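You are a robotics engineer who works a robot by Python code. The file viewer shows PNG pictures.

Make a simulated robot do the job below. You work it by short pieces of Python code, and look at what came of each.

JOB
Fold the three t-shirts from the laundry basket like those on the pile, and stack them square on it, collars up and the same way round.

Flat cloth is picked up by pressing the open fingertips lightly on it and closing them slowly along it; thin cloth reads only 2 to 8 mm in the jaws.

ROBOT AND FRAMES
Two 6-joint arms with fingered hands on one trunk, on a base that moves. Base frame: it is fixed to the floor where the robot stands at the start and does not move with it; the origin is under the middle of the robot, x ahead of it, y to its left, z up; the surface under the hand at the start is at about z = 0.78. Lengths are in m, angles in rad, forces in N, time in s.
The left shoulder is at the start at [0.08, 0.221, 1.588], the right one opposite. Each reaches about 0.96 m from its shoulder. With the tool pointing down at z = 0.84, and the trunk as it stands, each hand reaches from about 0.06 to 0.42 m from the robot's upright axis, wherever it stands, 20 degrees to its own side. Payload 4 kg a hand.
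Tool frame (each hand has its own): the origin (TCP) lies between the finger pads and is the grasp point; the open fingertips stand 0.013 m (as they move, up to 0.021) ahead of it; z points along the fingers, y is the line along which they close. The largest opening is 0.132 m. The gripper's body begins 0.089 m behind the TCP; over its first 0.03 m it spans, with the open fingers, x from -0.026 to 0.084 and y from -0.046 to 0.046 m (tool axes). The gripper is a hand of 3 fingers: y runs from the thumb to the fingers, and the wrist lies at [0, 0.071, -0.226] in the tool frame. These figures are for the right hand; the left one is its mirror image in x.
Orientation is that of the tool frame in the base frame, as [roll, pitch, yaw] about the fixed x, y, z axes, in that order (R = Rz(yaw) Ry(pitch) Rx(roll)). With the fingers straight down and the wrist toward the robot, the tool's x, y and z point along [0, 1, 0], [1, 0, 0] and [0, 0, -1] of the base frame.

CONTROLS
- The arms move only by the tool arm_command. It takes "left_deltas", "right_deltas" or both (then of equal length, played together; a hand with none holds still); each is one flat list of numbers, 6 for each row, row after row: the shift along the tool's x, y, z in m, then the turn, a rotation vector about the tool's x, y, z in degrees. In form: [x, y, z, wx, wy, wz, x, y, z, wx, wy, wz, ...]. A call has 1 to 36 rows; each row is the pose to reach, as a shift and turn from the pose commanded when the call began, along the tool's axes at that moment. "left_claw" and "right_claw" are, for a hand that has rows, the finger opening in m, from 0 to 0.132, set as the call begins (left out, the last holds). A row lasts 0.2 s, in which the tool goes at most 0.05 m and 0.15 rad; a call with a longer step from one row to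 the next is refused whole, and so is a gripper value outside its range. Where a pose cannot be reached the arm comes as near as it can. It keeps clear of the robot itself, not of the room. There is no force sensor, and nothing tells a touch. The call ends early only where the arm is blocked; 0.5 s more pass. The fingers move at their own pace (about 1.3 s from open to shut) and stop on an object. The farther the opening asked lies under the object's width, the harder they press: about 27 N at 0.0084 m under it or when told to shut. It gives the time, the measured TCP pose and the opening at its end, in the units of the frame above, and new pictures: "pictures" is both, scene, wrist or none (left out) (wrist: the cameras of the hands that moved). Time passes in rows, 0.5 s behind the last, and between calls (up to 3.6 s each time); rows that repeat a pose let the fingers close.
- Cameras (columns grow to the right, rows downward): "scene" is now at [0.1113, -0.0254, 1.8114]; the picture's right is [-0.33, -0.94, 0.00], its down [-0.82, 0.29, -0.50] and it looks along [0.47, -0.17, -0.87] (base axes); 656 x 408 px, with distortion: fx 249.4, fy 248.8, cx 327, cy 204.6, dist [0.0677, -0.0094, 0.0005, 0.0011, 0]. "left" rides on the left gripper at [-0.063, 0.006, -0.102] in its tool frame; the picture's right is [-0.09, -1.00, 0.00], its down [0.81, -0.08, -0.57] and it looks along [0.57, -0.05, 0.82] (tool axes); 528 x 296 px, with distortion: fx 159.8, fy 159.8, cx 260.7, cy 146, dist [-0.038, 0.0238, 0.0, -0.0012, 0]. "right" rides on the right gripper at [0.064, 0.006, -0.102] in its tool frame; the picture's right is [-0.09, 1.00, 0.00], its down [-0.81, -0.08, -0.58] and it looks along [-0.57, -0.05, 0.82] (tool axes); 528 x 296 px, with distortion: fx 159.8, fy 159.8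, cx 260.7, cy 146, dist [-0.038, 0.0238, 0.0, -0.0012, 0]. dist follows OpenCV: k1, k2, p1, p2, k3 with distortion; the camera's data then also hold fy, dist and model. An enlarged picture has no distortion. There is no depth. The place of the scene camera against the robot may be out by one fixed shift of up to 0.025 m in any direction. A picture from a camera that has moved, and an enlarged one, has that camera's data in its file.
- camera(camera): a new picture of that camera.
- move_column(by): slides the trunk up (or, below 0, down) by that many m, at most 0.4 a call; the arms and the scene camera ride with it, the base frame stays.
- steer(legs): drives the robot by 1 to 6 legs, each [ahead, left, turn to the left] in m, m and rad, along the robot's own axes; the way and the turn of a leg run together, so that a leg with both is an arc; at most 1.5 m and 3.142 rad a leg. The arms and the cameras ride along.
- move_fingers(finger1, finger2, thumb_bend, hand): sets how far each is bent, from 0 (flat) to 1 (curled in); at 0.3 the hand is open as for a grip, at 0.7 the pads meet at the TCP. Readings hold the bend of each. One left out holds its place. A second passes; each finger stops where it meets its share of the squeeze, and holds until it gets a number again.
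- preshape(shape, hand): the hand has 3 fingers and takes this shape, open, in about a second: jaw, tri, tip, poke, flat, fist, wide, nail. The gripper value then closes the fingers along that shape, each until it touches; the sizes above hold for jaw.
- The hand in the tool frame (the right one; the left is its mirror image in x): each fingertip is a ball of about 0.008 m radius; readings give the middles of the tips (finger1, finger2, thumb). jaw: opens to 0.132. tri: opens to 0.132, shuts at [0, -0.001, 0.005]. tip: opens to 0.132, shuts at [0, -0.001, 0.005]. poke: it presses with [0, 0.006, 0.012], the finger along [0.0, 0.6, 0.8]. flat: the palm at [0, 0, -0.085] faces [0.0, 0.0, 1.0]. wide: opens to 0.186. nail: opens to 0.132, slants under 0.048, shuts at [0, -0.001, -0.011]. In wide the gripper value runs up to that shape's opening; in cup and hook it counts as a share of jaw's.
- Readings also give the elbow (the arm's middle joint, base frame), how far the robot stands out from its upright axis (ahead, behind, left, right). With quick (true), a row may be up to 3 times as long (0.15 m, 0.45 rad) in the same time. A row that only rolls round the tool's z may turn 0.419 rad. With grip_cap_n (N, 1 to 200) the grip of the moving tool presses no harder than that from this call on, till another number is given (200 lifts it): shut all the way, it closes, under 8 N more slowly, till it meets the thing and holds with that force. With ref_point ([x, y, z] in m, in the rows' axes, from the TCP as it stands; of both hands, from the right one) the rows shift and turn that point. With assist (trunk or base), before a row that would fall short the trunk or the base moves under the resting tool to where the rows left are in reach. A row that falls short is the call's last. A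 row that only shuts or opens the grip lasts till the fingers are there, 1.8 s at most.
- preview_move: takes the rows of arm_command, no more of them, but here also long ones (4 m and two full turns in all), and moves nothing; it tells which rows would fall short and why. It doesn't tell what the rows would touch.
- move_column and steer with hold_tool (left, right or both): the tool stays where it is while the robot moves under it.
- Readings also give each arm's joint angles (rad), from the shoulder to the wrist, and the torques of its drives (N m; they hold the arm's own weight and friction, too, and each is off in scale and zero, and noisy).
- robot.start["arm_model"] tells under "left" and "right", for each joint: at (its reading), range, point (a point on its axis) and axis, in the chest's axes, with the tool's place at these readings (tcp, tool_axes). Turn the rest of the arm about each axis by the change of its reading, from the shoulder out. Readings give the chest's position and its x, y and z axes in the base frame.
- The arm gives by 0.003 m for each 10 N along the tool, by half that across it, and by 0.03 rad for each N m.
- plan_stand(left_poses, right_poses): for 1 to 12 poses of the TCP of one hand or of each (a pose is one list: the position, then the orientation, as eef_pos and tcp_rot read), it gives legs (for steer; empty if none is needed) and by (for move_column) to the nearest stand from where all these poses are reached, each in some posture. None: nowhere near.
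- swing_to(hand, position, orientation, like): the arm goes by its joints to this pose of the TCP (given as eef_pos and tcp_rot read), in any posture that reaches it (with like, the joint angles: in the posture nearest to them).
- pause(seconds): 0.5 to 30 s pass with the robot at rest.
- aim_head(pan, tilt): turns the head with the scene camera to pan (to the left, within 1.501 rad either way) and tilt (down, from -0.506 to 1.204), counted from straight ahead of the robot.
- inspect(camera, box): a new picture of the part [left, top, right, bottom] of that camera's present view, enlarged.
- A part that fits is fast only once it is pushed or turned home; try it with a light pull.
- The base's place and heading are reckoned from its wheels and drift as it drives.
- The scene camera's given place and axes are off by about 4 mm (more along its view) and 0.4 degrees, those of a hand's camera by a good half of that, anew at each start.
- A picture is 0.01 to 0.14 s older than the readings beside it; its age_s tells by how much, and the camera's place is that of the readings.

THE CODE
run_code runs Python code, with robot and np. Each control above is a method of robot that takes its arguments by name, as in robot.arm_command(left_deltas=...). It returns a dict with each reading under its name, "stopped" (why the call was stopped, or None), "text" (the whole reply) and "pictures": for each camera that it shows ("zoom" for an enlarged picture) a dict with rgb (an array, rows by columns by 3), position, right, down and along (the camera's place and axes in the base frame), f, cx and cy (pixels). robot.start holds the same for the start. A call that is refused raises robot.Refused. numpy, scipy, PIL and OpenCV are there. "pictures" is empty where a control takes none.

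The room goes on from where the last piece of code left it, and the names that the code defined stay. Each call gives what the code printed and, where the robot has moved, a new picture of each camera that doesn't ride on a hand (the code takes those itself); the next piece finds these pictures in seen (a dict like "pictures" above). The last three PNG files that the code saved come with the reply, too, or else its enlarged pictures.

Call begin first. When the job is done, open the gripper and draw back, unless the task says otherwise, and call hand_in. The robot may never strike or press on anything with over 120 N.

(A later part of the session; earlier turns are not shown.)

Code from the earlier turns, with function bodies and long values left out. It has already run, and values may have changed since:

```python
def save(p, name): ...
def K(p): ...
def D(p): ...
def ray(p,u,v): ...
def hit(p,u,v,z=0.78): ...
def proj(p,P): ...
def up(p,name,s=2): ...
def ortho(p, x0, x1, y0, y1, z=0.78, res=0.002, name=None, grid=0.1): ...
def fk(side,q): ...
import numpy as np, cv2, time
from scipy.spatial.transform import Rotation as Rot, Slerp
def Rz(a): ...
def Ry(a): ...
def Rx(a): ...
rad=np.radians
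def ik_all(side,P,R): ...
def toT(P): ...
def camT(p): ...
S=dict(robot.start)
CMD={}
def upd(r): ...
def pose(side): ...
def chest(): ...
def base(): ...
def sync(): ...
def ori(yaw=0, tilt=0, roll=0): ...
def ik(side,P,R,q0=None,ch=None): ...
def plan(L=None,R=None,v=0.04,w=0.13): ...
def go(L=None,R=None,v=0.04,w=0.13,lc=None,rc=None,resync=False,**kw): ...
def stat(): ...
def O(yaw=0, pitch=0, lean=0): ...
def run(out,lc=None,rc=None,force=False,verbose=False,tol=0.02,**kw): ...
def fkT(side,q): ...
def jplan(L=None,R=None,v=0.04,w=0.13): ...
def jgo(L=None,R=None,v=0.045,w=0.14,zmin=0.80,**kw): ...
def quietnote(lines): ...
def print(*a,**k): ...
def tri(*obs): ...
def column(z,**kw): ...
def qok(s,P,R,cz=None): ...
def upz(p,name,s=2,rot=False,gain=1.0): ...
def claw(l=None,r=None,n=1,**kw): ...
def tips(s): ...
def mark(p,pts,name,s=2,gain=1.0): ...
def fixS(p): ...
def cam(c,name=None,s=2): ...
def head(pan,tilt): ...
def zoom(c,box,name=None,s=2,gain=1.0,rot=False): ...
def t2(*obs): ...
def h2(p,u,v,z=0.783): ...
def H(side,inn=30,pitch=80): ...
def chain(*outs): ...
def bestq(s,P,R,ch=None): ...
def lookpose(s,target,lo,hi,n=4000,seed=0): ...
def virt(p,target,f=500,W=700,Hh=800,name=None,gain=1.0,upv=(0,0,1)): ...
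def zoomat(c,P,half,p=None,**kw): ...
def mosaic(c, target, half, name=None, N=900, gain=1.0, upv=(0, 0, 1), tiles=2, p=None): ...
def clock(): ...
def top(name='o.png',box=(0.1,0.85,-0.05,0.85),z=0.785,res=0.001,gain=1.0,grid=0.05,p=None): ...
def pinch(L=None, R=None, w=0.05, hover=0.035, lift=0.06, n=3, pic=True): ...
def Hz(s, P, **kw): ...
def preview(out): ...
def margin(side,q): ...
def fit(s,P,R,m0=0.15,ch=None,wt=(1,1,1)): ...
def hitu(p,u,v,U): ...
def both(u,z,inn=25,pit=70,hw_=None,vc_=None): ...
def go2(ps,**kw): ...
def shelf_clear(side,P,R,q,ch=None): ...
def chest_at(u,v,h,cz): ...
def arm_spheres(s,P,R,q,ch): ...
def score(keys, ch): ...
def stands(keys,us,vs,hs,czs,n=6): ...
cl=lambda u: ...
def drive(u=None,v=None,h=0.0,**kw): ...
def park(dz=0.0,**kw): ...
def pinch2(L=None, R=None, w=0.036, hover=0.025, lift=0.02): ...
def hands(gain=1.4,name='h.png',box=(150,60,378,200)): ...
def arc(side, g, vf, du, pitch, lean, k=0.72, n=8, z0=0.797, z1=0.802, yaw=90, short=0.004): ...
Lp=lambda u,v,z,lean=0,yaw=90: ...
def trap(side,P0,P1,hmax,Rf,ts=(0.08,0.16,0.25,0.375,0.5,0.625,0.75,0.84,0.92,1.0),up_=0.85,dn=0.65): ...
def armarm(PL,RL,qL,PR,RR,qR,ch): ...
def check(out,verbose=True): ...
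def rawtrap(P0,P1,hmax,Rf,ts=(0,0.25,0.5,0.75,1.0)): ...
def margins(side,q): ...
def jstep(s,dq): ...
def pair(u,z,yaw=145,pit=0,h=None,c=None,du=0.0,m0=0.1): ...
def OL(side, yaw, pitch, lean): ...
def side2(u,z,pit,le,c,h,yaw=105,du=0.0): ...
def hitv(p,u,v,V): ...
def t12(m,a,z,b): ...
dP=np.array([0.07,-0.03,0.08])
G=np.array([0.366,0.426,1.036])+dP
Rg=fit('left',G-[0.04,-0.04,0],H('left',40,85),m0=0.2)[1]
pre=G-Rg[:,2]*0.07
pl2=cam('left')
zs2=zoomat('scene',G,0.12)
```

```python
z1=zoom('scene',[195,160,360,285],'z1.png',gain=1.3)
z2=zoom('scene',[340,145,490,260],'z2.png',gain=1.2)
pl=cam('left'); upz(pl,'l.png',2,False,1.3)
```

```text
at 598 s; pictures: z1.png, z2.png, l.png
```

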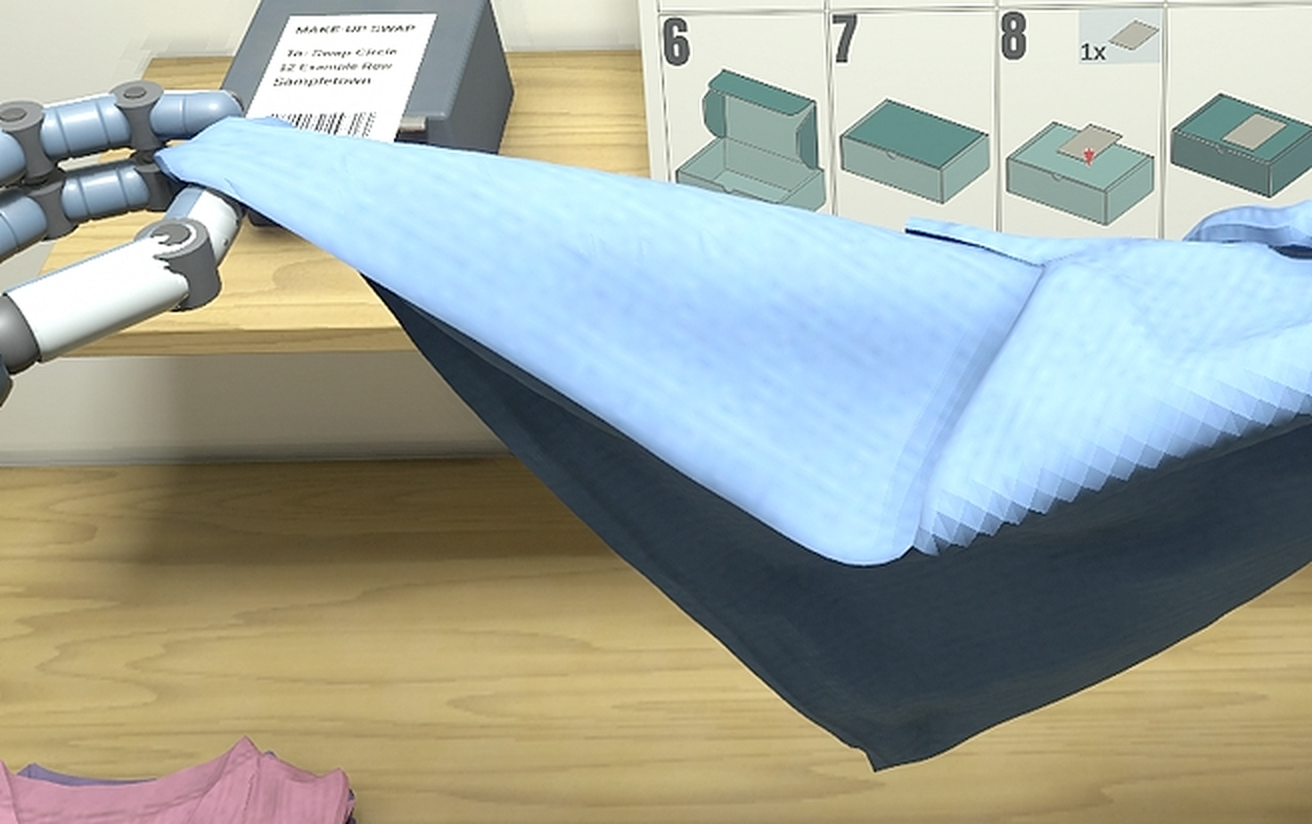

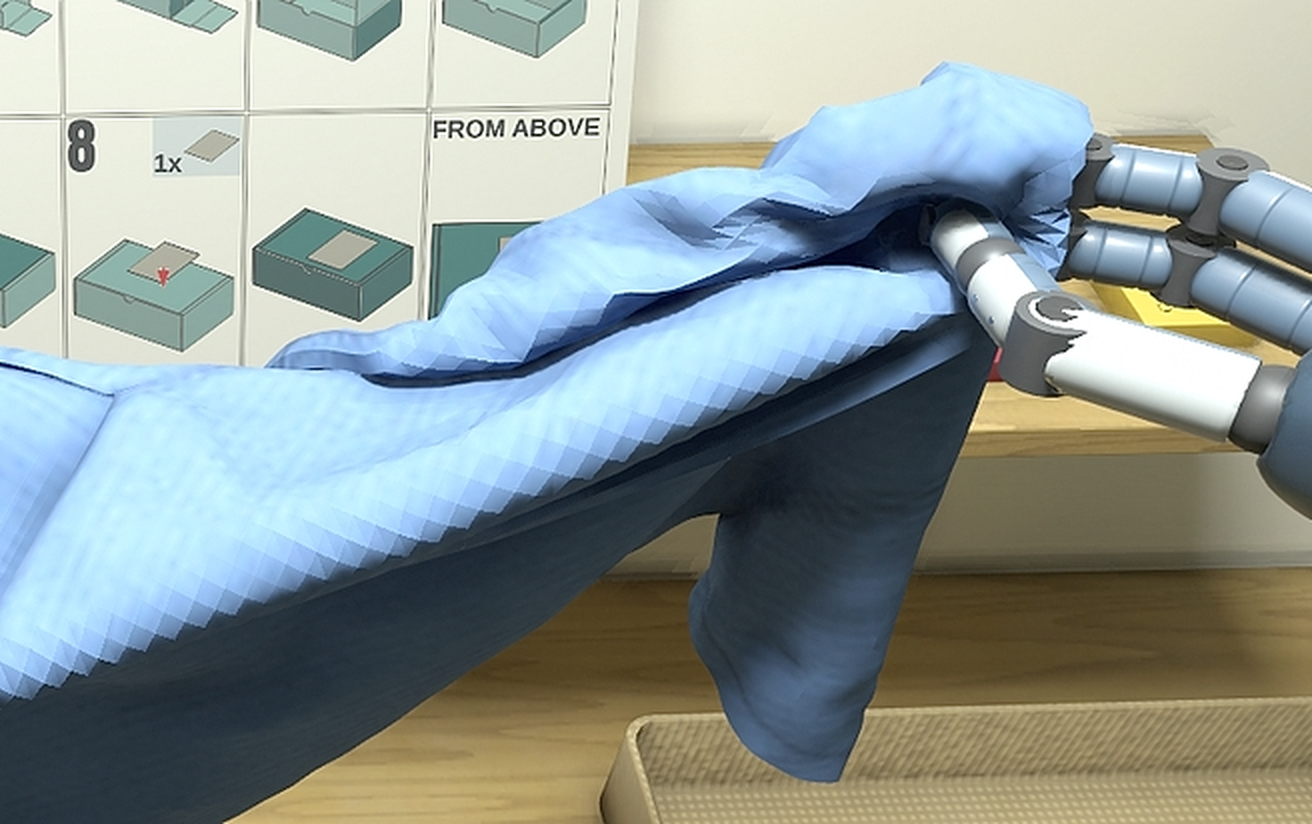

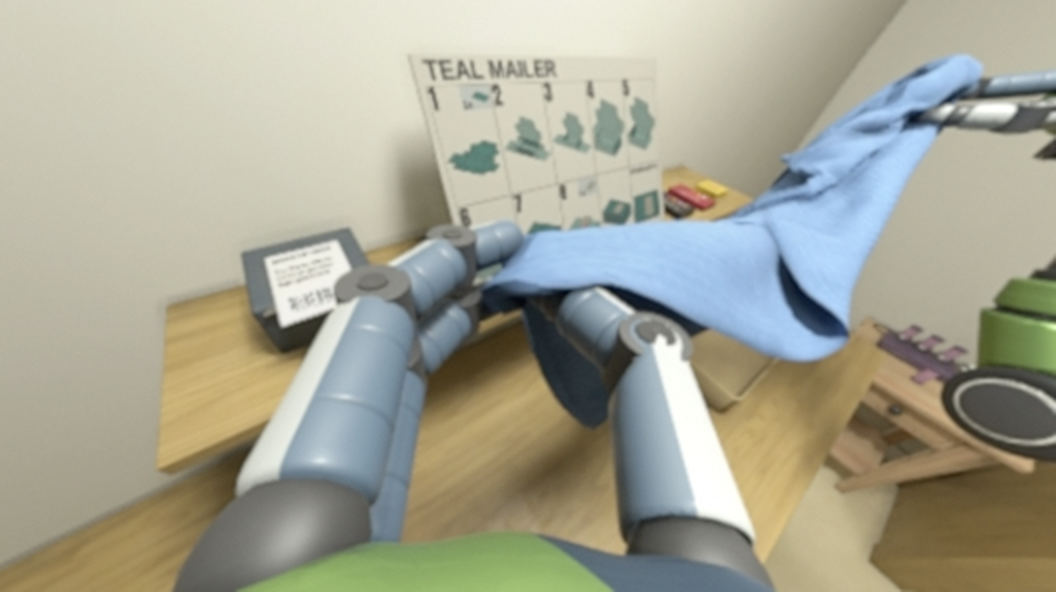

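```python
t0=time.time()
go(L=[Hz('left',[0.46,0.56,1.55]),fit('left',[0.45,0.48,1.68],H('left',60,85))],R=[Hz('right',[0.46,0.22,1.28]),Hz('right',[0.46,0.30,1.17])],v=0.045,verbose=True)
claw(r=0.1,n=3)
go(R=[Hz('right',[0.42,0.17,1.15]),fit('right',[0.36,0.16,1.25],H('right',45,85))],v=0.045,verbose=True)
claw(r=0.13,n=3)
p=cam('scene','s.png'); pr=cam('right'); upz(pr,'r.png',2,False,1.3); clock()
```

```text
left: n=9 margin 0.18 (j5, row 0) shelf 0.144 (row 2) jump 0.09 
  right: n=9 margin 0.15 (j5, row 0) shelf 0.146 (row 0) jump 0.10 
  arm-arm 0.330 row 8 
  right: n=8 margin 0.12 (j5, row 6) shelf 0.177 (row 0) jump 0.16 
  arm-arm 0.359 row 7 
wall 150 sim 605.9 05:48
at 607 s; pictures: scene, s.png, r.png
```

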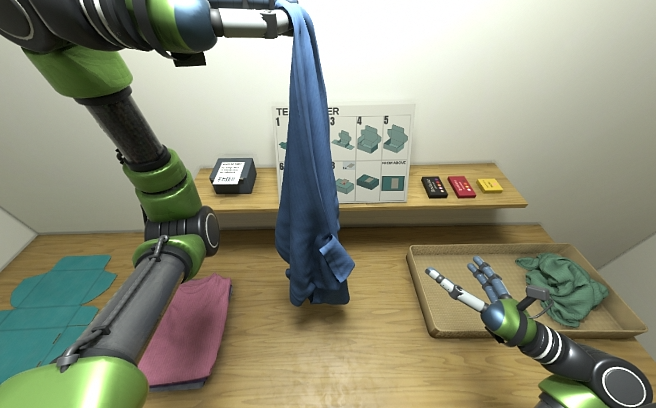

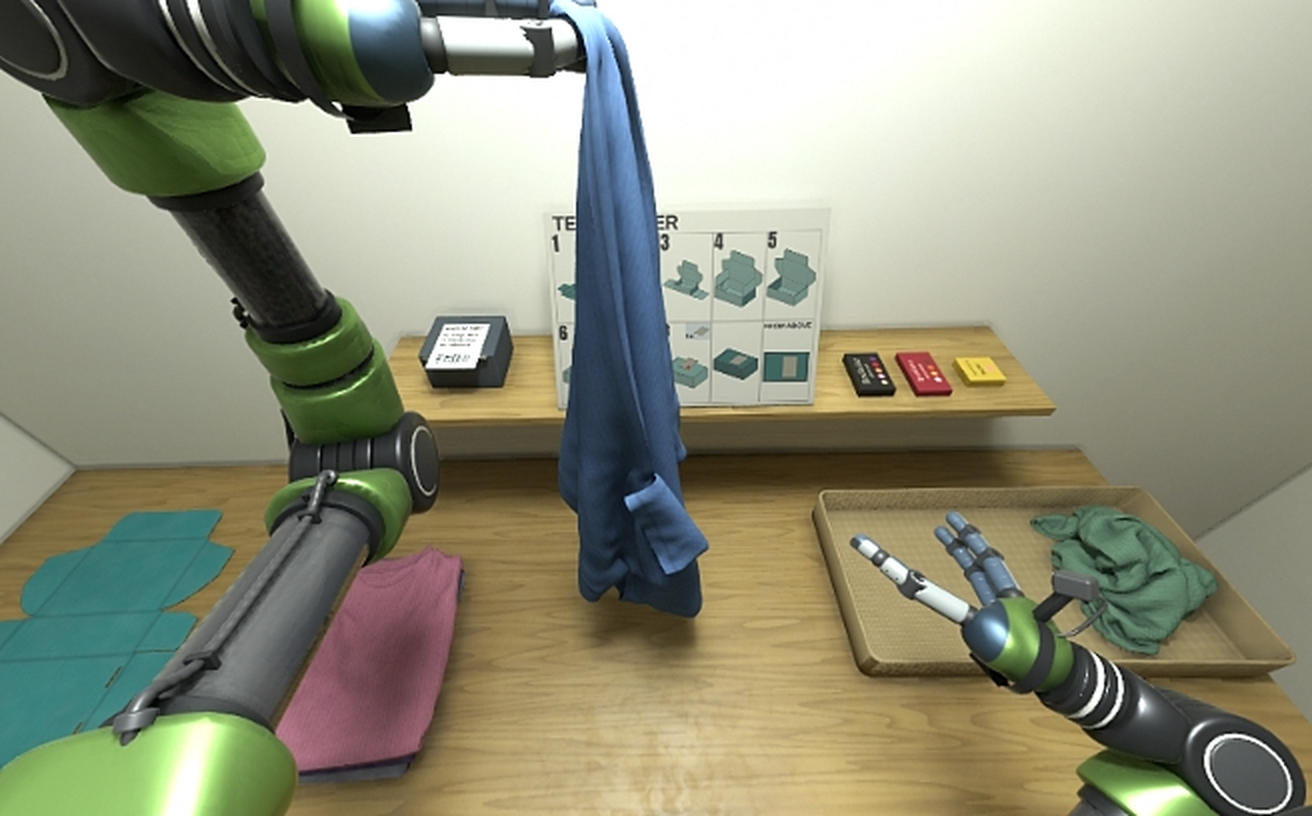

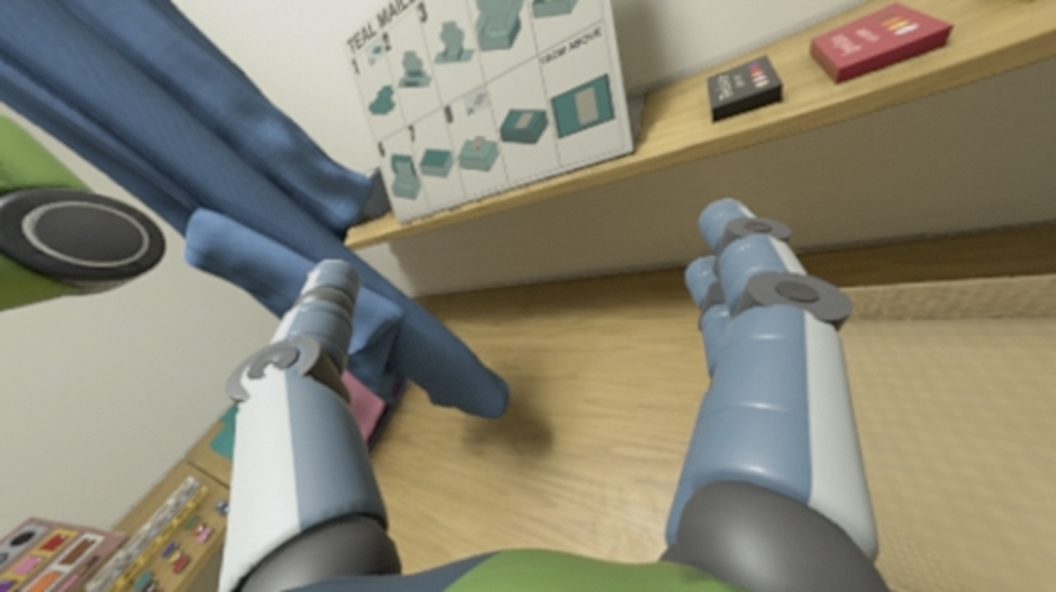

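```python
import time
t0=time.time()
stat()
```

```text
left [0.4469 0.4851 1.6785] err [-0.0031  0.0051 -0.0015] ang 0.007 w 0.0 q [ 0.18  1.08  0.    2.11  1.94 -1.62  1.66]
right [0.3606 0.163  1.2519] err [0.0006 0.003  0.0019] ang 0.008 w 0.1304 q [ 0.94 -0.31  0.    2.35  1.92 -1.88  0.9 ]
base [-0.05   0.422  0.006] chest z 1.4992 t 605.9
at 607 s; pictures: none, as the robot has not moved
```

```python
ps=cam('scene','s.png'); pr=cam('right','r.png'); pl=cam('left','l.png')
```

```text
at 612 s; pictures: s.png, r.png, l.png
```

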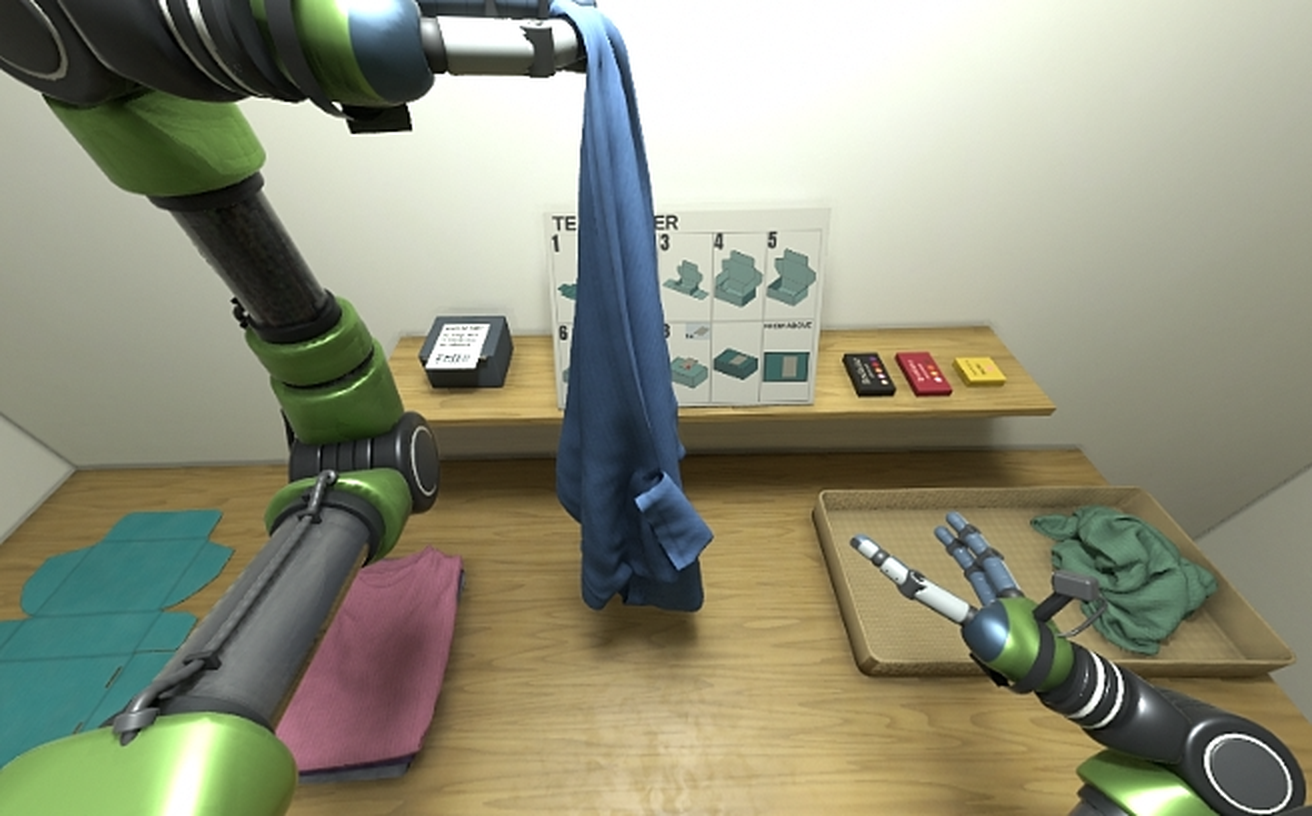

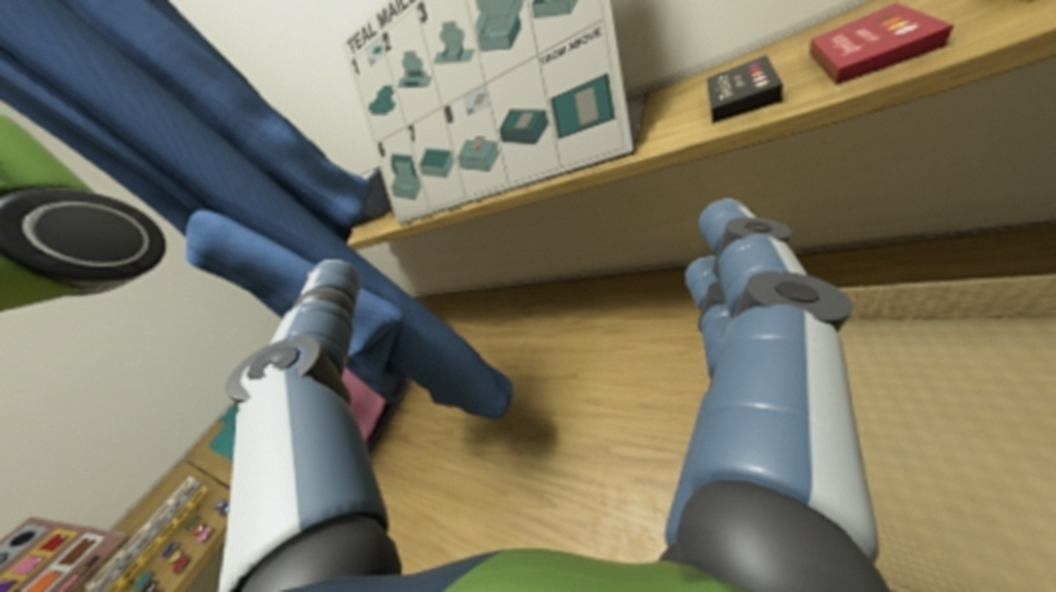

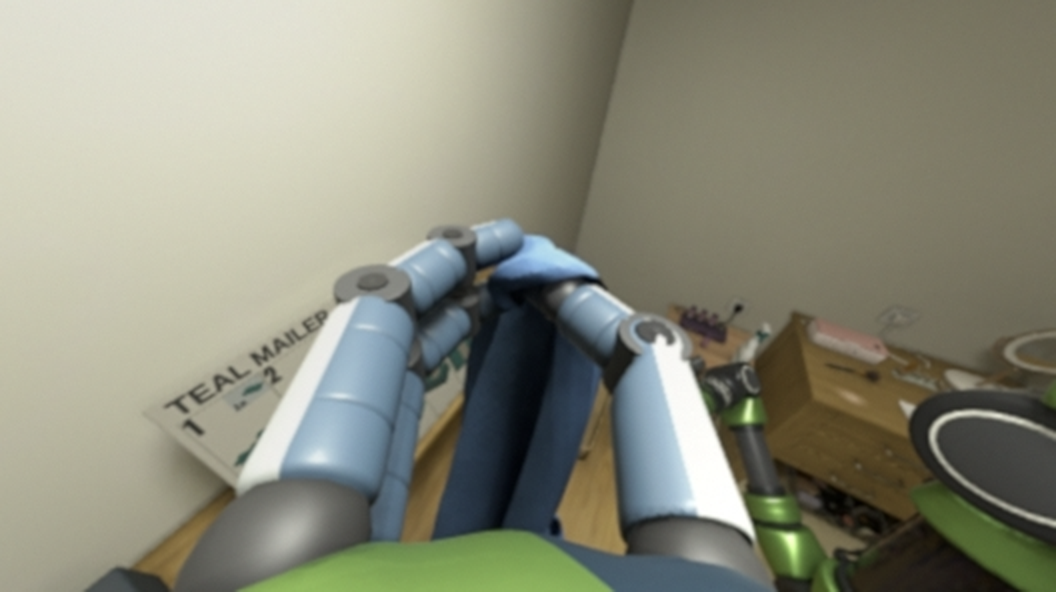

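```python
zr=zoom('right',[90,30,260,170],'zr.png',gain=1.5)
zs=zoom('scene',[265,170,375,320],'zs.png',gain=1.5)
print(t2((pr,375,195),(ps,683,455)))
print(pose('left'),pose('right'))
```

```text
(array([0.4888, 0.3992, 1.2519]), [0.0141, 0.0141])
(array([0.44688075, 0.48514451, 1.6785    ]), array([[-0.03986509,  0.86573319,  0.49891564],
       [ 0.0701757 ,  0.50050541, -0.86288452],
       [-0.99673775,  0.00061279, -0.08070612]])) (array([0.36057442, 0.16295547, 1.2519    ]), array([[ 0.23402337,  0.35543954,  0.90492861],
       [-0.2863335 , -0.8642959 ,  0.41352838],
       [ 0.92911043, -0.35588668, -0.10049119]]))
at 613 s; pictures: zr.png, zs.png
```

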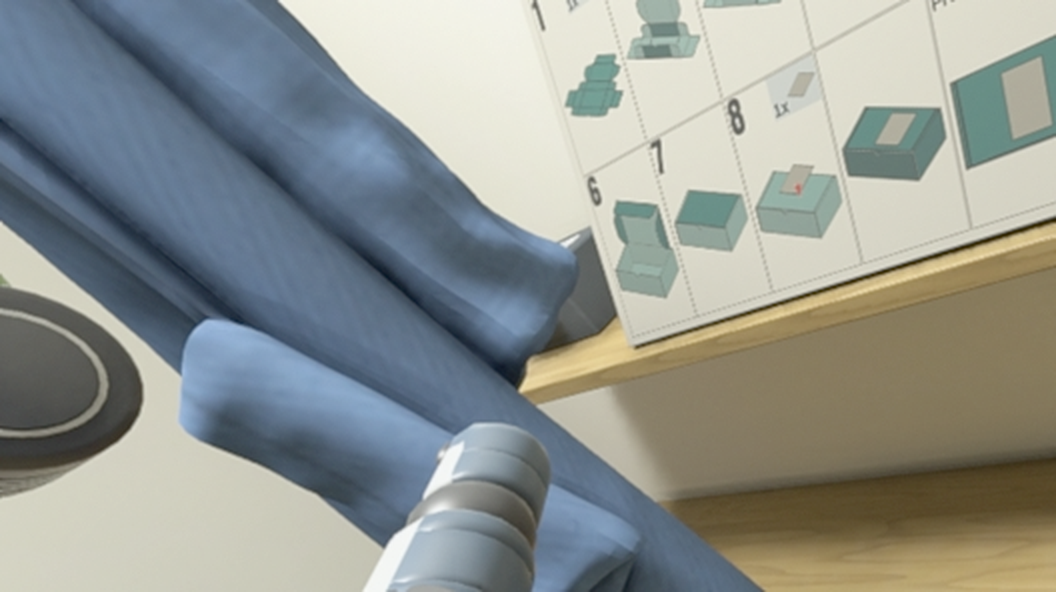

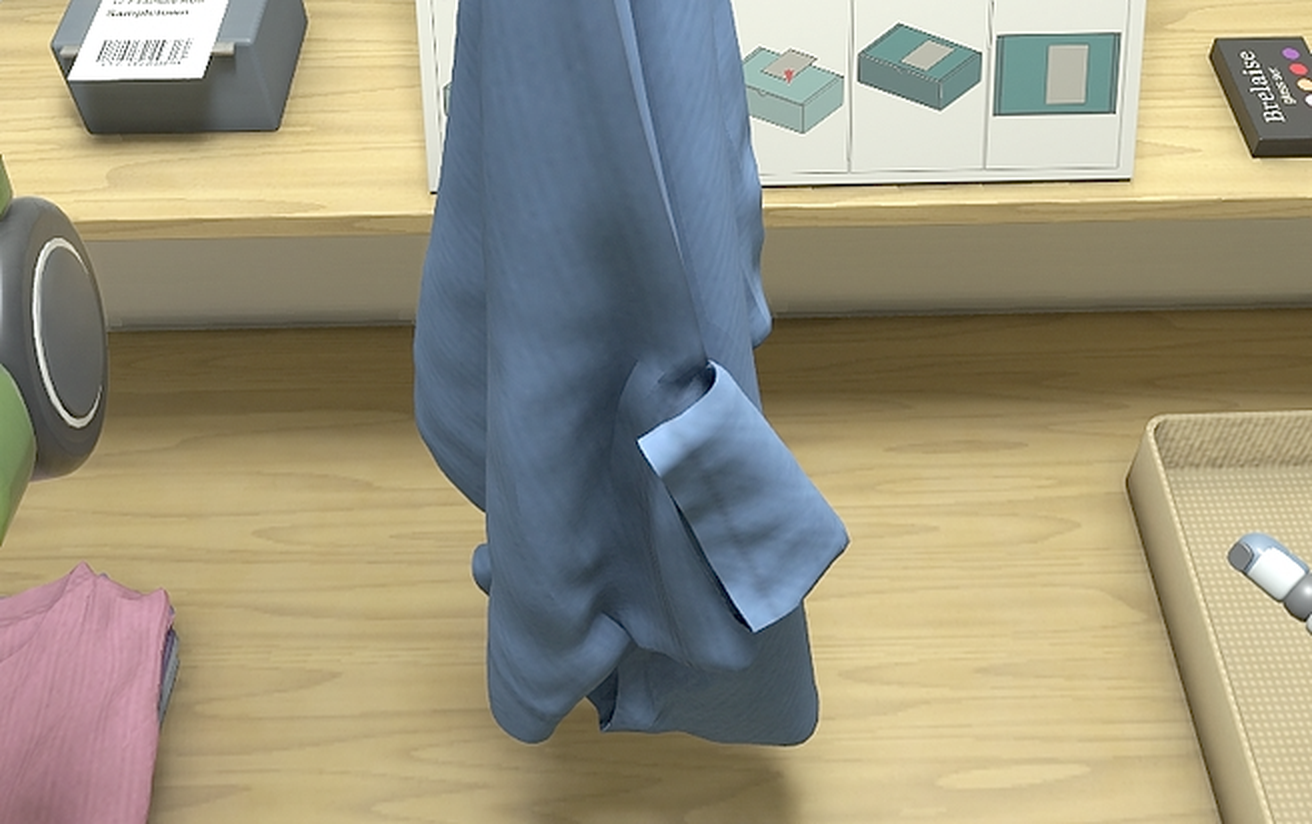

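```python
P,R=CMD['left']
for du in (0,-0.05,-0.1):
  for dv in (0,-0.06):
    for a in (0,-20,-35,-50,-65):
        q,m=bestq('left',P+[du,dv,0],Rz(rad(a))@R)
        print(du,dv,a,None if q is None else (np.round(q,2),round(m,2)))
```

```text
0 0 0 (array([ 0.17,  1.08,  0.  ,  2.09,  1.93, -1.63,  1.65]), np.float64(0.38))
0 0 -20 (array([ 0.15,  1.12,  0.  ,  1.82,  2.23, -1.76,  1.47]), np.float64(0.25))
0 0 -35 (array([ 0.1 ,  1.18,  0.  ,  1.61,  2.42, -1.91,  1.39]), np.float64(0.09))
0 0 -50 (array([ 0.03,  1.25,  0.  ,  1.38,  2.59, -2.08,  1.37]), np.float64(-0.07))
0 0 -65 (array([-0.04,  1.34,  0.  ,  1.16,  2.77, -2.25,  1.4 ]), np.float64(-0.25))
0 -0.06 0 (array([ 0.01,  1.08,  0.  ,  2.1 ,  1.77, -1.63,  1.67]), np.float64(0.38))
0 -0.06 -20 (array([ 0.01,  1.12,  0.  ,  1.84,  2.1 , -1.73,  1.47]), np.float64(0.27))
0 -0.06 -35 (array([-0.02,  1.18,  0.  ,  1.62,  2.3 , -1.88,  1.37]), np.float64(0.13))
0 -0.06 -50 (array([-0.07,  1.25,  0.  ,  1.38,  2.47, -2.05,  1.32]), np.float64(-0.05))
0 -0.06 -65 (array([-0.14,  1.35,  0.  ,  1.13,  2.64, -2.24,  1.32]), np.float64(-0.24))
-0.05 0 0 (array([ 0.2 ,  1.08,  0.  ,  2.23,  1.96, -1.57,  1.78]), np.float64(0.34))
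-0.05 0 -20 (array([ 0.16,  1.09,  0.  ,  1.99,  2.27, -1.68,  1.58]), np.float64(0.33))
-0.05 0 -35 (array([ 0.11,  1.13,  0.  ,  1.79,  2.46, -1.81,  1.49]), np.float64(0.2))
-0.05 0 -50 (array([ 0.04,  1.18,  0.  ,  1.6 ,  2.63, -1.96,  1.45]), np.float64(0.05))
-0.05 0 -65 (array([-0.04,  1.24,  0.  ,  1.41,  2.8 , -2.1 ,  1.47]), np.float64(-0.09))
-0.05 -0.06 0 (array([ 0.01,  1.08,  0.  ,  2.25,  1.78, -1.6 ,  1.81]), np.float64(0.32))
-0.05 -0.06 -20 (array([ 0.02,  1.09,  0.  ,  2.01,  2.12, -1.66,  1.59]), np.float64(0.34))
-0.05 -0.06 -35 (array([-0.02,  1.13,  0.  ,  1.81,  2.33, -1.78,  1.47]), np.float64(0.22))
-0.05 -0.06 -50 (array([-0.08,  1.18,  0.  ,  1.6 ,  2.51, -1.94,  1.41]), np.float64(0.07))
-0.05 -0.06 -65 (array([-0.15,  1.25,  0.  ,  1.39,  2.68, -2.1 ,  1.41]), np.float64(-0.09))
-0.1 0 0 (array([ 0.23,  1.1 ,  0.  ,  2.36,  1.99, -1.51,  1.92]), np.float64(0.2))
-0.1 0 -20 (array([ 0.19,  1.08,  0.  ,  2.14,  2.3 , -1.59,  1.68]), np.float64(0.42))
-0.1 0 -35 (array([ 0.12,  1.09,  0.  ,  1.96,  2.49, -1.7 ,  1.58]), np.float64(0.3))
-0.1 0 -50 (array([ 0.04,  1.13,  0.  ,  1.79,  2.66, -1.83,  1.52]), np.float64(0.17))
-0.1 0 -65 (array([-0.05,  1.17,  0.  ,  1.63,  2.82, -1.96,  1.52]), np.float64(0.04))
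-0.1 -0.06 0 (array([ 0.02,  1.1 ,  0.  ,  2.38,  1.79, -1.56,  1.96]), np.float64(0.18))
-0.1 -0.06 -20 (array([ 0.02,  1.08,  0.  ,  2.16,  2.13, -1.59,  1.71]), np.float64(0.41))
-0.1 -0.06 -35 (array([-0.02,  1.09,  0.  ,  1.98,  2.34, -1.69,  1.57]), np.float64(0.32))
-0.1 -0.06 -50 (array([-0.09,  1.13,  0.  ,  1.79,  2.53, -1.82,  1.5 ]), np.float64(0.19))
-0.1 -0.06 -65 (array([-0.16,  1.18,  0.  ,  1.61,  2.69, -1.96,  1.48]), np.float64(0.04))
at 613 s; pictures: none, as the robot has not moved
```

```python
P,R=CMD['left']
go(L=[(P+[-0.07,0.02,0],Rz(rad(-50))@R)],v=0.02,w=0.08)
upd(robot.pause(seconds=1.0)); stat()
ps=cam('scene','s.png'); pr=cam('right','r.png')
zs=zoom('scene',[255,150,385,330],'zs.png',gain=1.5)
```

```text
left [0.378  0.5009 1.6803] err [-0.002   0.0009  0.0003] ang 0.003 w 0.0 q [ 0.08  1.16  0.    1.7   2.68 -1.89  1.5 ]
right [0.3607 0.1628 1.2519] err [0.0007 0.0028 0.0019] ang 0.007 w 0.1304 q [ 0.94 -0.31  0.    2.35  1.92 -1.88  0.9 ]
base [-0.05   0.422  0.006] chest z 1.4992 t 617.5
at 619 s; pictures: scene, s.png, r.png, zs.png
```

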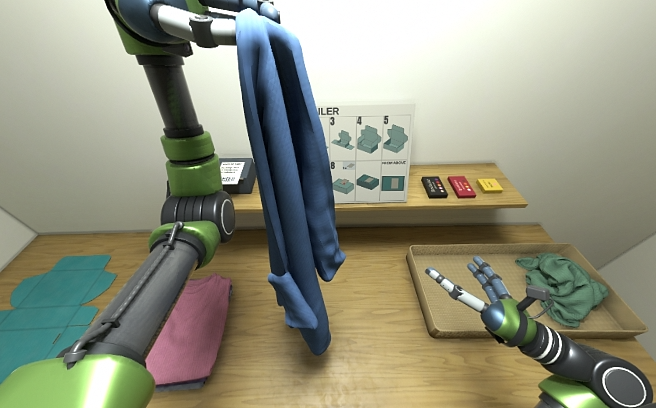

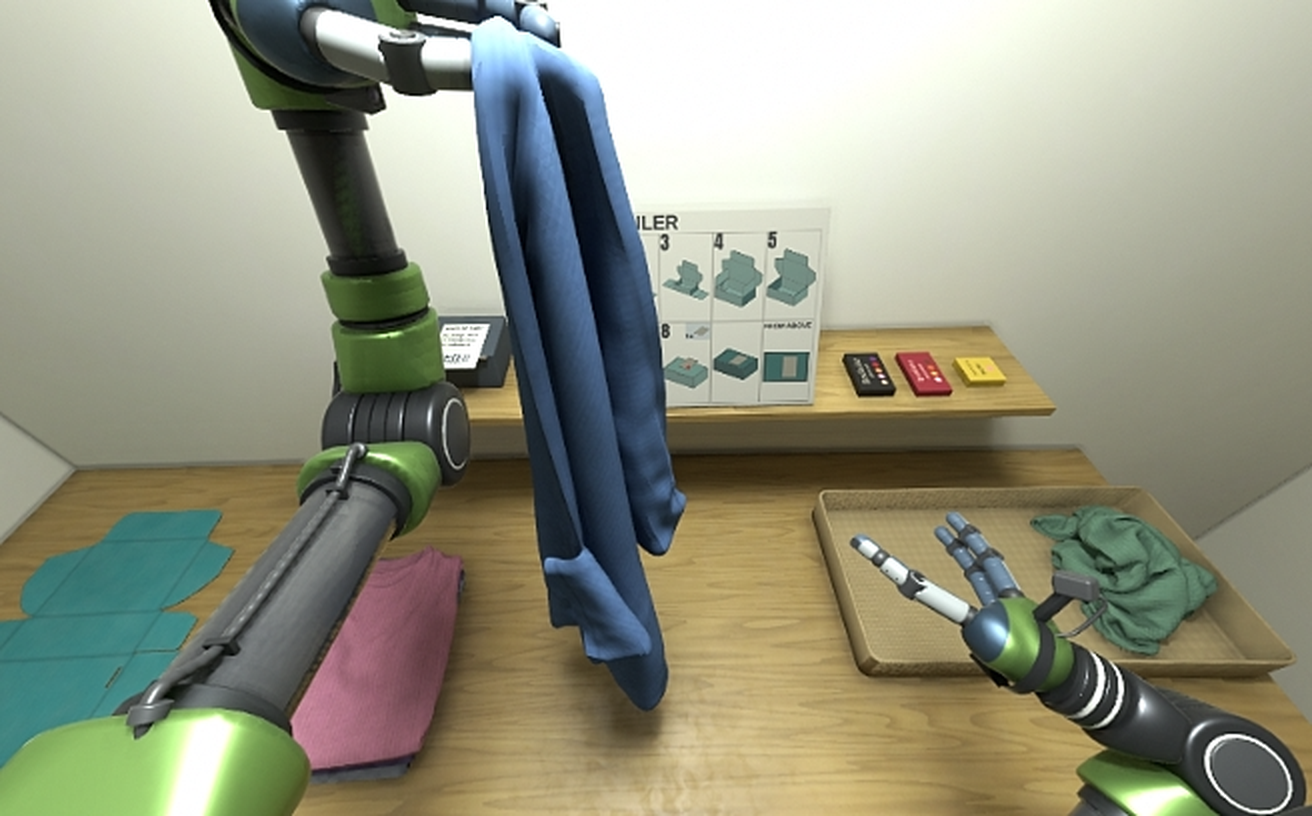

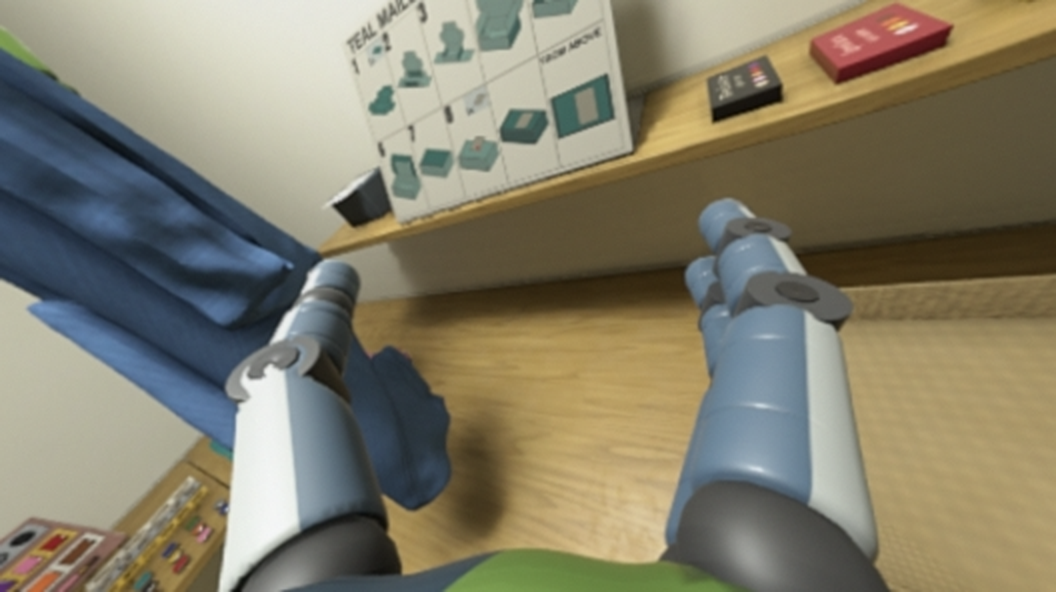

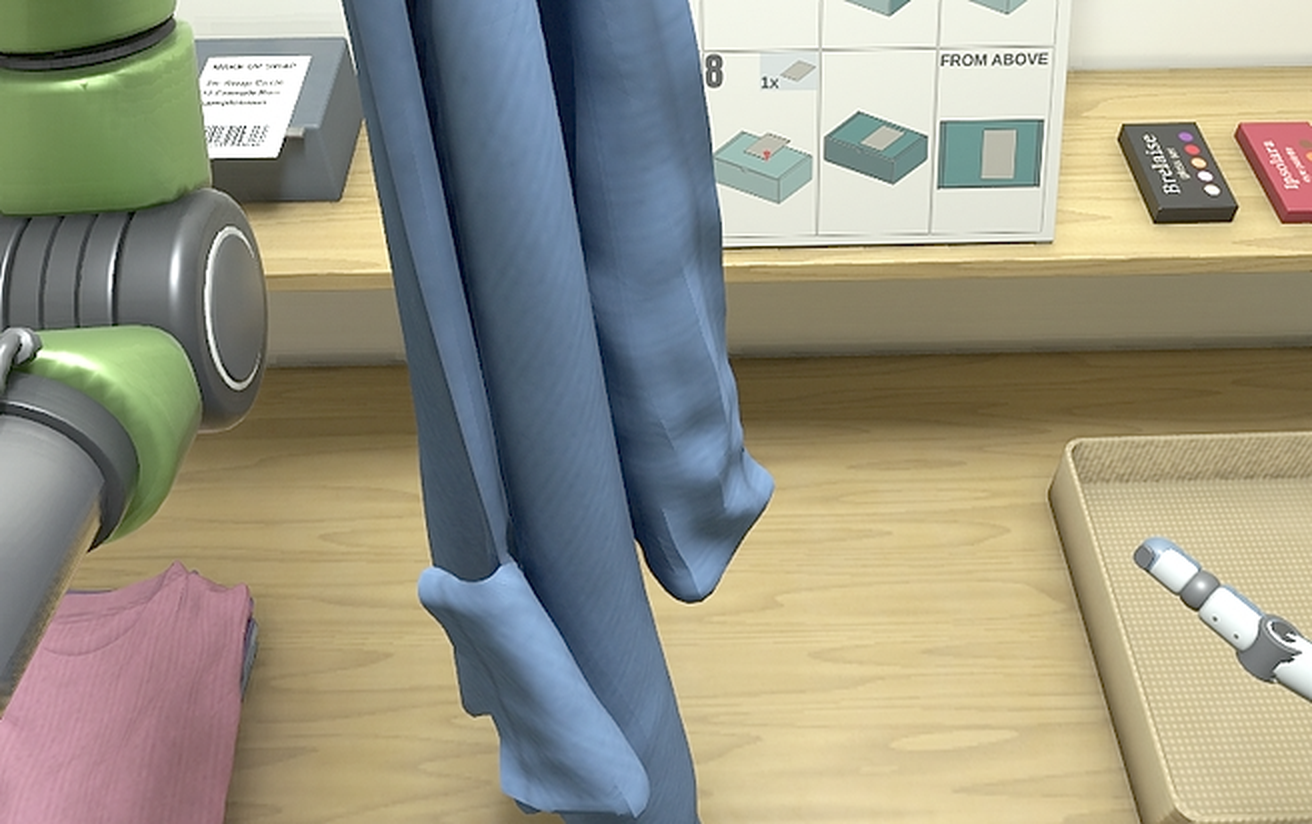

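```python
B1=t2((pr,290,266),(ps,685,497)); B2=t2((pr,225,326),(ps,658,553)); print(B1,B2)
zr=zoom('right',[40,70,200,200],'zr.png',gain=1.6)
zs=zoom('scene',[295,215,375,290],'zs.png',gain=1.5)
```

```text
(array([0.3969, 0.4064, 1.2643]), [0.0035, 0.0035]) (array([0.3355, 0.4362, 1.2565]), [0.0003, 0.0003])
at 621 s; pictures: zr.png, zs.png
```

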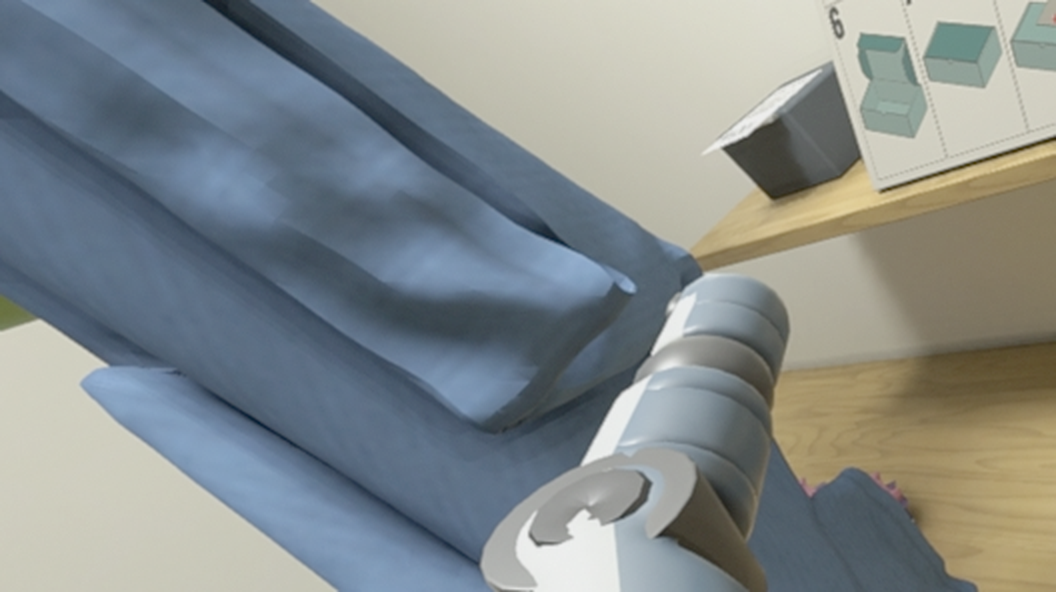

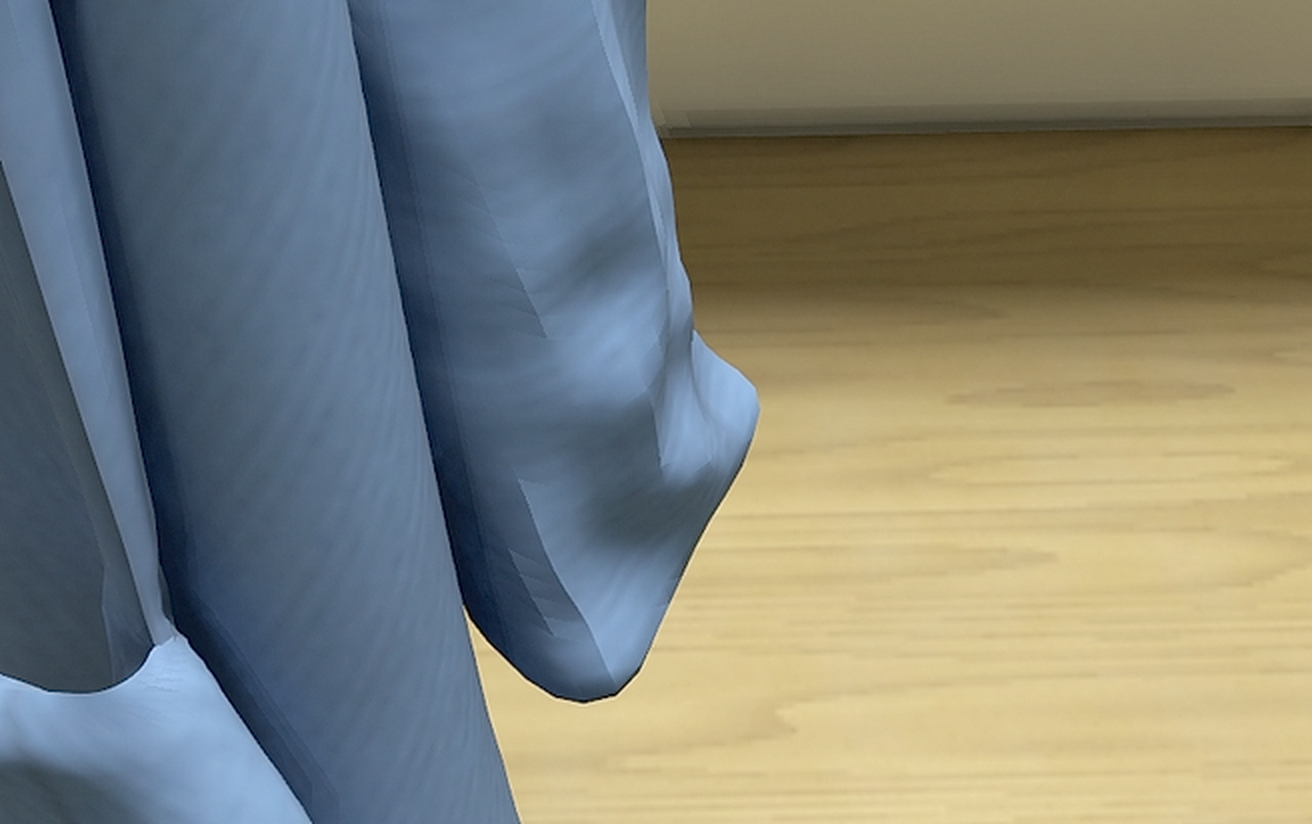

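```python
Bc=B1[0]; din=B2[0]-B1[0]; din[2]=0; din/=np.linalg.norm(din); nrm=np.cross(din,[0,0,1.]); print(din,nrm)
G=Bc+0.012*din+[0,0,0.012]
rng=np.random.default_rng(0); res=[]
dd=(din+[0,0,0.6]); dd/=np.linalg.norm(dd)
for R in Rot.random(6000,random_state=1).as_matrix():
    if R[:,2]@dd<0.3 or abs(R[:,1]@nrm)<0.6: continue
    q,m=bestq('right',G,R)
    if q is None or m<0.05: continue
    q2,m2=bestq('right',G-0.08*R[:,2],R)
    if q2 is None or m2<0.02: continue
    res.append((R[:,2]@dd+abs(R[:,1]@nrm),R,q,m,m2,shelf_clear('right',G,R,q)))
res.sort(key=lambda t:-t[0])
for r_ in res[:14]: print(round(r_[0],2),'z',r_[1][:,2].round(2),'y',r_[1][:,1].round(2),r_[2].round(2),round(r_[3],2),round(r_[4],2),round(r_[5],3))
```

```text
[-0.89963974  0.43663297  0.        ] [ 0.43663297  0.89963974 -0.        ]
1.98 z [-0.83  0.42  0.36] y [-0.46 -0.89 -0.03] [-0.09  0.37  0.    1.4   1.92 -1.76 -2.65] 0.25 0.12 0.029
1.96 z [-0.68  0.31  0.66] y [-0.53 -0.83 -0.16] [-0.16  0.27  0.    1.32  2.23 -1.61 -2.7 ] 0.3 0.12 0.068
1.95 z [-0.84  0.42  0.35] y [-0.35 -0.91  0.23] [-0.09  0.4   0.    1.42  1.77 -1.86 -2.43] 0.15 0.05 0.02
1.95 z [-0.81  0.48  0.34] y [-0.56 -0.81 -0.19] [-0.08  0.33  0.    1.44  1.99 -1.67 -2.8 ] 0.2 0.06 0.041
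1.95 z [-0.74  0.53  0.41] y [-0.46 -0.85  0.26] [-0.05  0.31  0.    1.51  1.77 -1.74 -2.37] 0.27 0.15 0.049
1.94 z [-0.6   0.55  0.58] y [-0.54 -0.81  0.2 ] [-0.06  0.19  0.    1.55  1.9  -1.56 -2.37] 0.44 0.29 0.087
1.93 z [-0.62  0.55  0.57] y [-0.66 -0.75  0.  ] [-0.07  0.18  0.    1.54  2.01 -1.48 -2.6 ] 0.4 0.27 0.092
1.93 z [-0.54  0.37  0.76] y [-0.43 -0.89  0.14] [-0.13  0.18  0.    1.43  2.08 -1.56 -2.35] 0.45 0.27 0.094
1.93 z [-0.73  0.53  0.43] y [-0.65 -0.74 -0.19] [-0.07  0.25  0.    1.48  2.05 -1.56 -2.81] 0.19 0.07 0.065
1.93 z [-0.89  0.41  0.17] y [-0.43 -0.9  -0.05] [-0.09  0.43  0.    1.43  1.83 -1.83 -2.73] 0.18 0.07 0.013
1.92 z [-0.52  0.39  0.76] y [-0.59 -0.81  0.02] [-0.14  0.14  0.    1.45  2.18 -1.45 -2.53] 0.47 0.32 0.109
1.92 z [-0.57  0.19  0.8 ] y [-0.41 -0.91 -0.07] [-0.21  0.24  0.    1.29  2.28 -1.61 -2.52] 0.4 0.17 0.086
1.92 z [-0.62  0.54  0.57] y [-0.7  -0.71 -0.08] [-0.08  0.17  0.    1.52  2.07 -1.46 -2.7 ] 0.3 0.18 0.094
1.91 z [-0.66  0.58  0.47] y [-0.7  -0.71 -0.11] [-0.06  0.2   0.    1.54  2.01 -1.5  -2.74] 0.26 0.15 0.083
at 621 s; pictures: none, as the robot has not moved
```

```python
res=[]
for R in Rot.random(14000,random_state=2).as_matrix():
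    if R[:,2]@dd<0.3 or (R[:,1]@nrm)<0.6: continue
    q,m=bestq('right',G,R)
    if q is None or m<0.05: continue
    q2,m2=bestq('right',G-0.08*R[:,2],R)
    if q2 is None or m2<0.02: continue
    res.append((R[:,2]@dd+abs(R[:,1]@nrm),R,q,m,m2,shelf_clear('right',G,R,q),shelf_clear('right',G-0.08*R[:,2],R,q2)))
res.sort(key=lambda t:-t[0])
for r_ in res[:24:2]: print(round(r_[0],2),'z',r_[1][:,2].round(2),'y',r_[1][:,1].round(2),r_[2].round(2),round(r_[3],2),round(r_[4],2),round(r_[5],3),round(r_[6],3))
```

```text
1.23 z [0.31 0.32 0.89] y [ 0.19  0.9  -0.39] [-0.58 -0.04  0.    1.5  -2.79 -1.77  0.7 ] 0.08 0.04 0.188 0.135
1.23 z [0.26 0.31 0.91] y [-0.02  0.95 -0.31] [-0.61 -0.04  0.    1.5  -2.69 -1.71  0.9 ] 0.17 0.1 0.181 0.135
1.21 z [0.15 0.25 0.96] y [-0.26  0.94 -0.21] [-0.62  0.    0.    1.45 -2.61 -1.7   1.18] 0.25 0.12 0.168 0.129
1.17 z [0.19 0.45 0.87] y [-0.23  0.88 -0.41] [-0.51 -0.09  0.    1.56 -2.79 -1.53  1.15] 0.07 0.06 0.173 0.141
1.07 z [0.33 0.37 0.87] y [-0.22  0.92 -0.31] [-0.62 -0.13  0.    1.62 -2.64 -1.5   0.98] 0.22 0.22 0.191 0.149
0.93 z [0.37 0.52 0.77] y [-0.31  0.85 -0.43] [-0.54 -0.23  0.    1.76 -2.73 -1.28  1.  ] 0.13 0.09 0.199 0.171
at 621 s; pictures: none, as the robot has not moved
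```

```python
q0=np.array(S['right_joint angles']); res=[]
for R in Rot.random(9000,random_state=3).as_matrix():
    if R[:,2]@dd<0.15 or abs(R[:,1]@nrm)<0.45: continue
    q=ik('right',G,R,q0)
    if q is None: continue
    m,_=margin('right',q)
    if m<0.05 or q[6]<-1.6 or q[4]<0: continue
    res.append((R[:,2]@dd+abs(R[:,1]@nrm),R,q,m,shelf_clear('right',G,R,q)))
res.sort(key=lambda t:-t[0])
for r_ in res[:60:4]: print(round(r_[0],2),'z',r_[1][:,2].round(2),'y',r_[1][:,1].round(2),r_[2].round(2),round(r_[3],2),round(r_[4],3))
```

```text
1.62 z [-0.74  0.58  0.34] y [-0.63 -0.42 -0.65] [-0.09  0.27  0.    1.43  2.32 -1.57  2.92] 0.08 0.062
1.58 z [-0.64  0.62  0.46] y [-0.74 -0.33 -0.58] [-0.1   0.18  0.    1.49  2.38 -1.44  2.92] 0.09 0.093
1.52 z [-0.74  0.65  0.19] y [-0.55 -0.41 -0.72] [-0.06  0.28  0.    1.49  2.26 -1.6   2.84] 0.16 0.056
1.48 z [-0.62  0.66  0.41] y [-0.71 -0.25 -0.66] [-0.09  0.18  0.    1.5   2.4  -1.45  2.8 ] 0.2 0.093
1.44 z [-0.93  0.36  0.05] y [-0.24 -0.51 -0.83] [-0.16  0.5   0.    1.24  2.32 -1.93  2.81] 0.08 -0.009
1.39 z [-0.32  0.67  0.67] y [ 0.12 -0.67  0.73] [-0.02  0.15  0.    1.65  1.68 -1.85 -1.45] 0.15 0.104
1.38 z [-0.82  0.57 -0.04] y [-0.29 -0.47 -0.83] [-0.08  0.4   0.    1.44  2.22 -1.79  2.74] 0.21 0.019
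1.35 z [-0.57  0.82 -0.06] y [-0.56 -0.44 -0.71] [ 0.02  0.21  0.    1.77  2.   -1.49  2.86] 0.14 0.095
1.34 z [-0.69  0.66 -0.3 ] y [-0.31 -0.64 -0.7 ] [-0.02  0.37  0.    1.71  1.92 -1.72  2.86] 0.14 0.051
1.32 z [-0.69  0.69 -0.21] y [-0.32 -0.55 -0.77] [-0.02  0.35  0.    1.66  2.02 -1.7   2.78] 0.22 0.05
1.3 z [-0.27  0.6   0.76] y [ 0.32 -0.69  0.65] [-0.05  0.15  0.    1.58  1.79 -1.9  -1.34] 0.11 0.101
1.28 z [-0.05 -0.08  1.  ] y [-0.91 -0.41 -0.08] [-0.57 -0.03  0.    1.49  0.15  1.08 -0.17] 0.47 0.185
1.27 z [-0.31 -0.47  0.83] y [-0.6  -0.58 -0.55] [-0.61  0.28  0.    1.11  0.07  1.62  0.23] 0.39 0.159
1.26 z [ 0.17 -0.03  0.99] y [-0.79 -0.61  0.12] [-0.58 -0.17  0.    1.67  0.06  0.81  0.09] 0.39 0.198
1.25 z [-0.71  0.56 -0.42] y [-0.15 -0.71 -0.69] [-0.06  0.44  0.    1.68  1.89 -1.84  2.82] 0.17 0.035
at 621 s; pictures: none, as the robot has not moved
```

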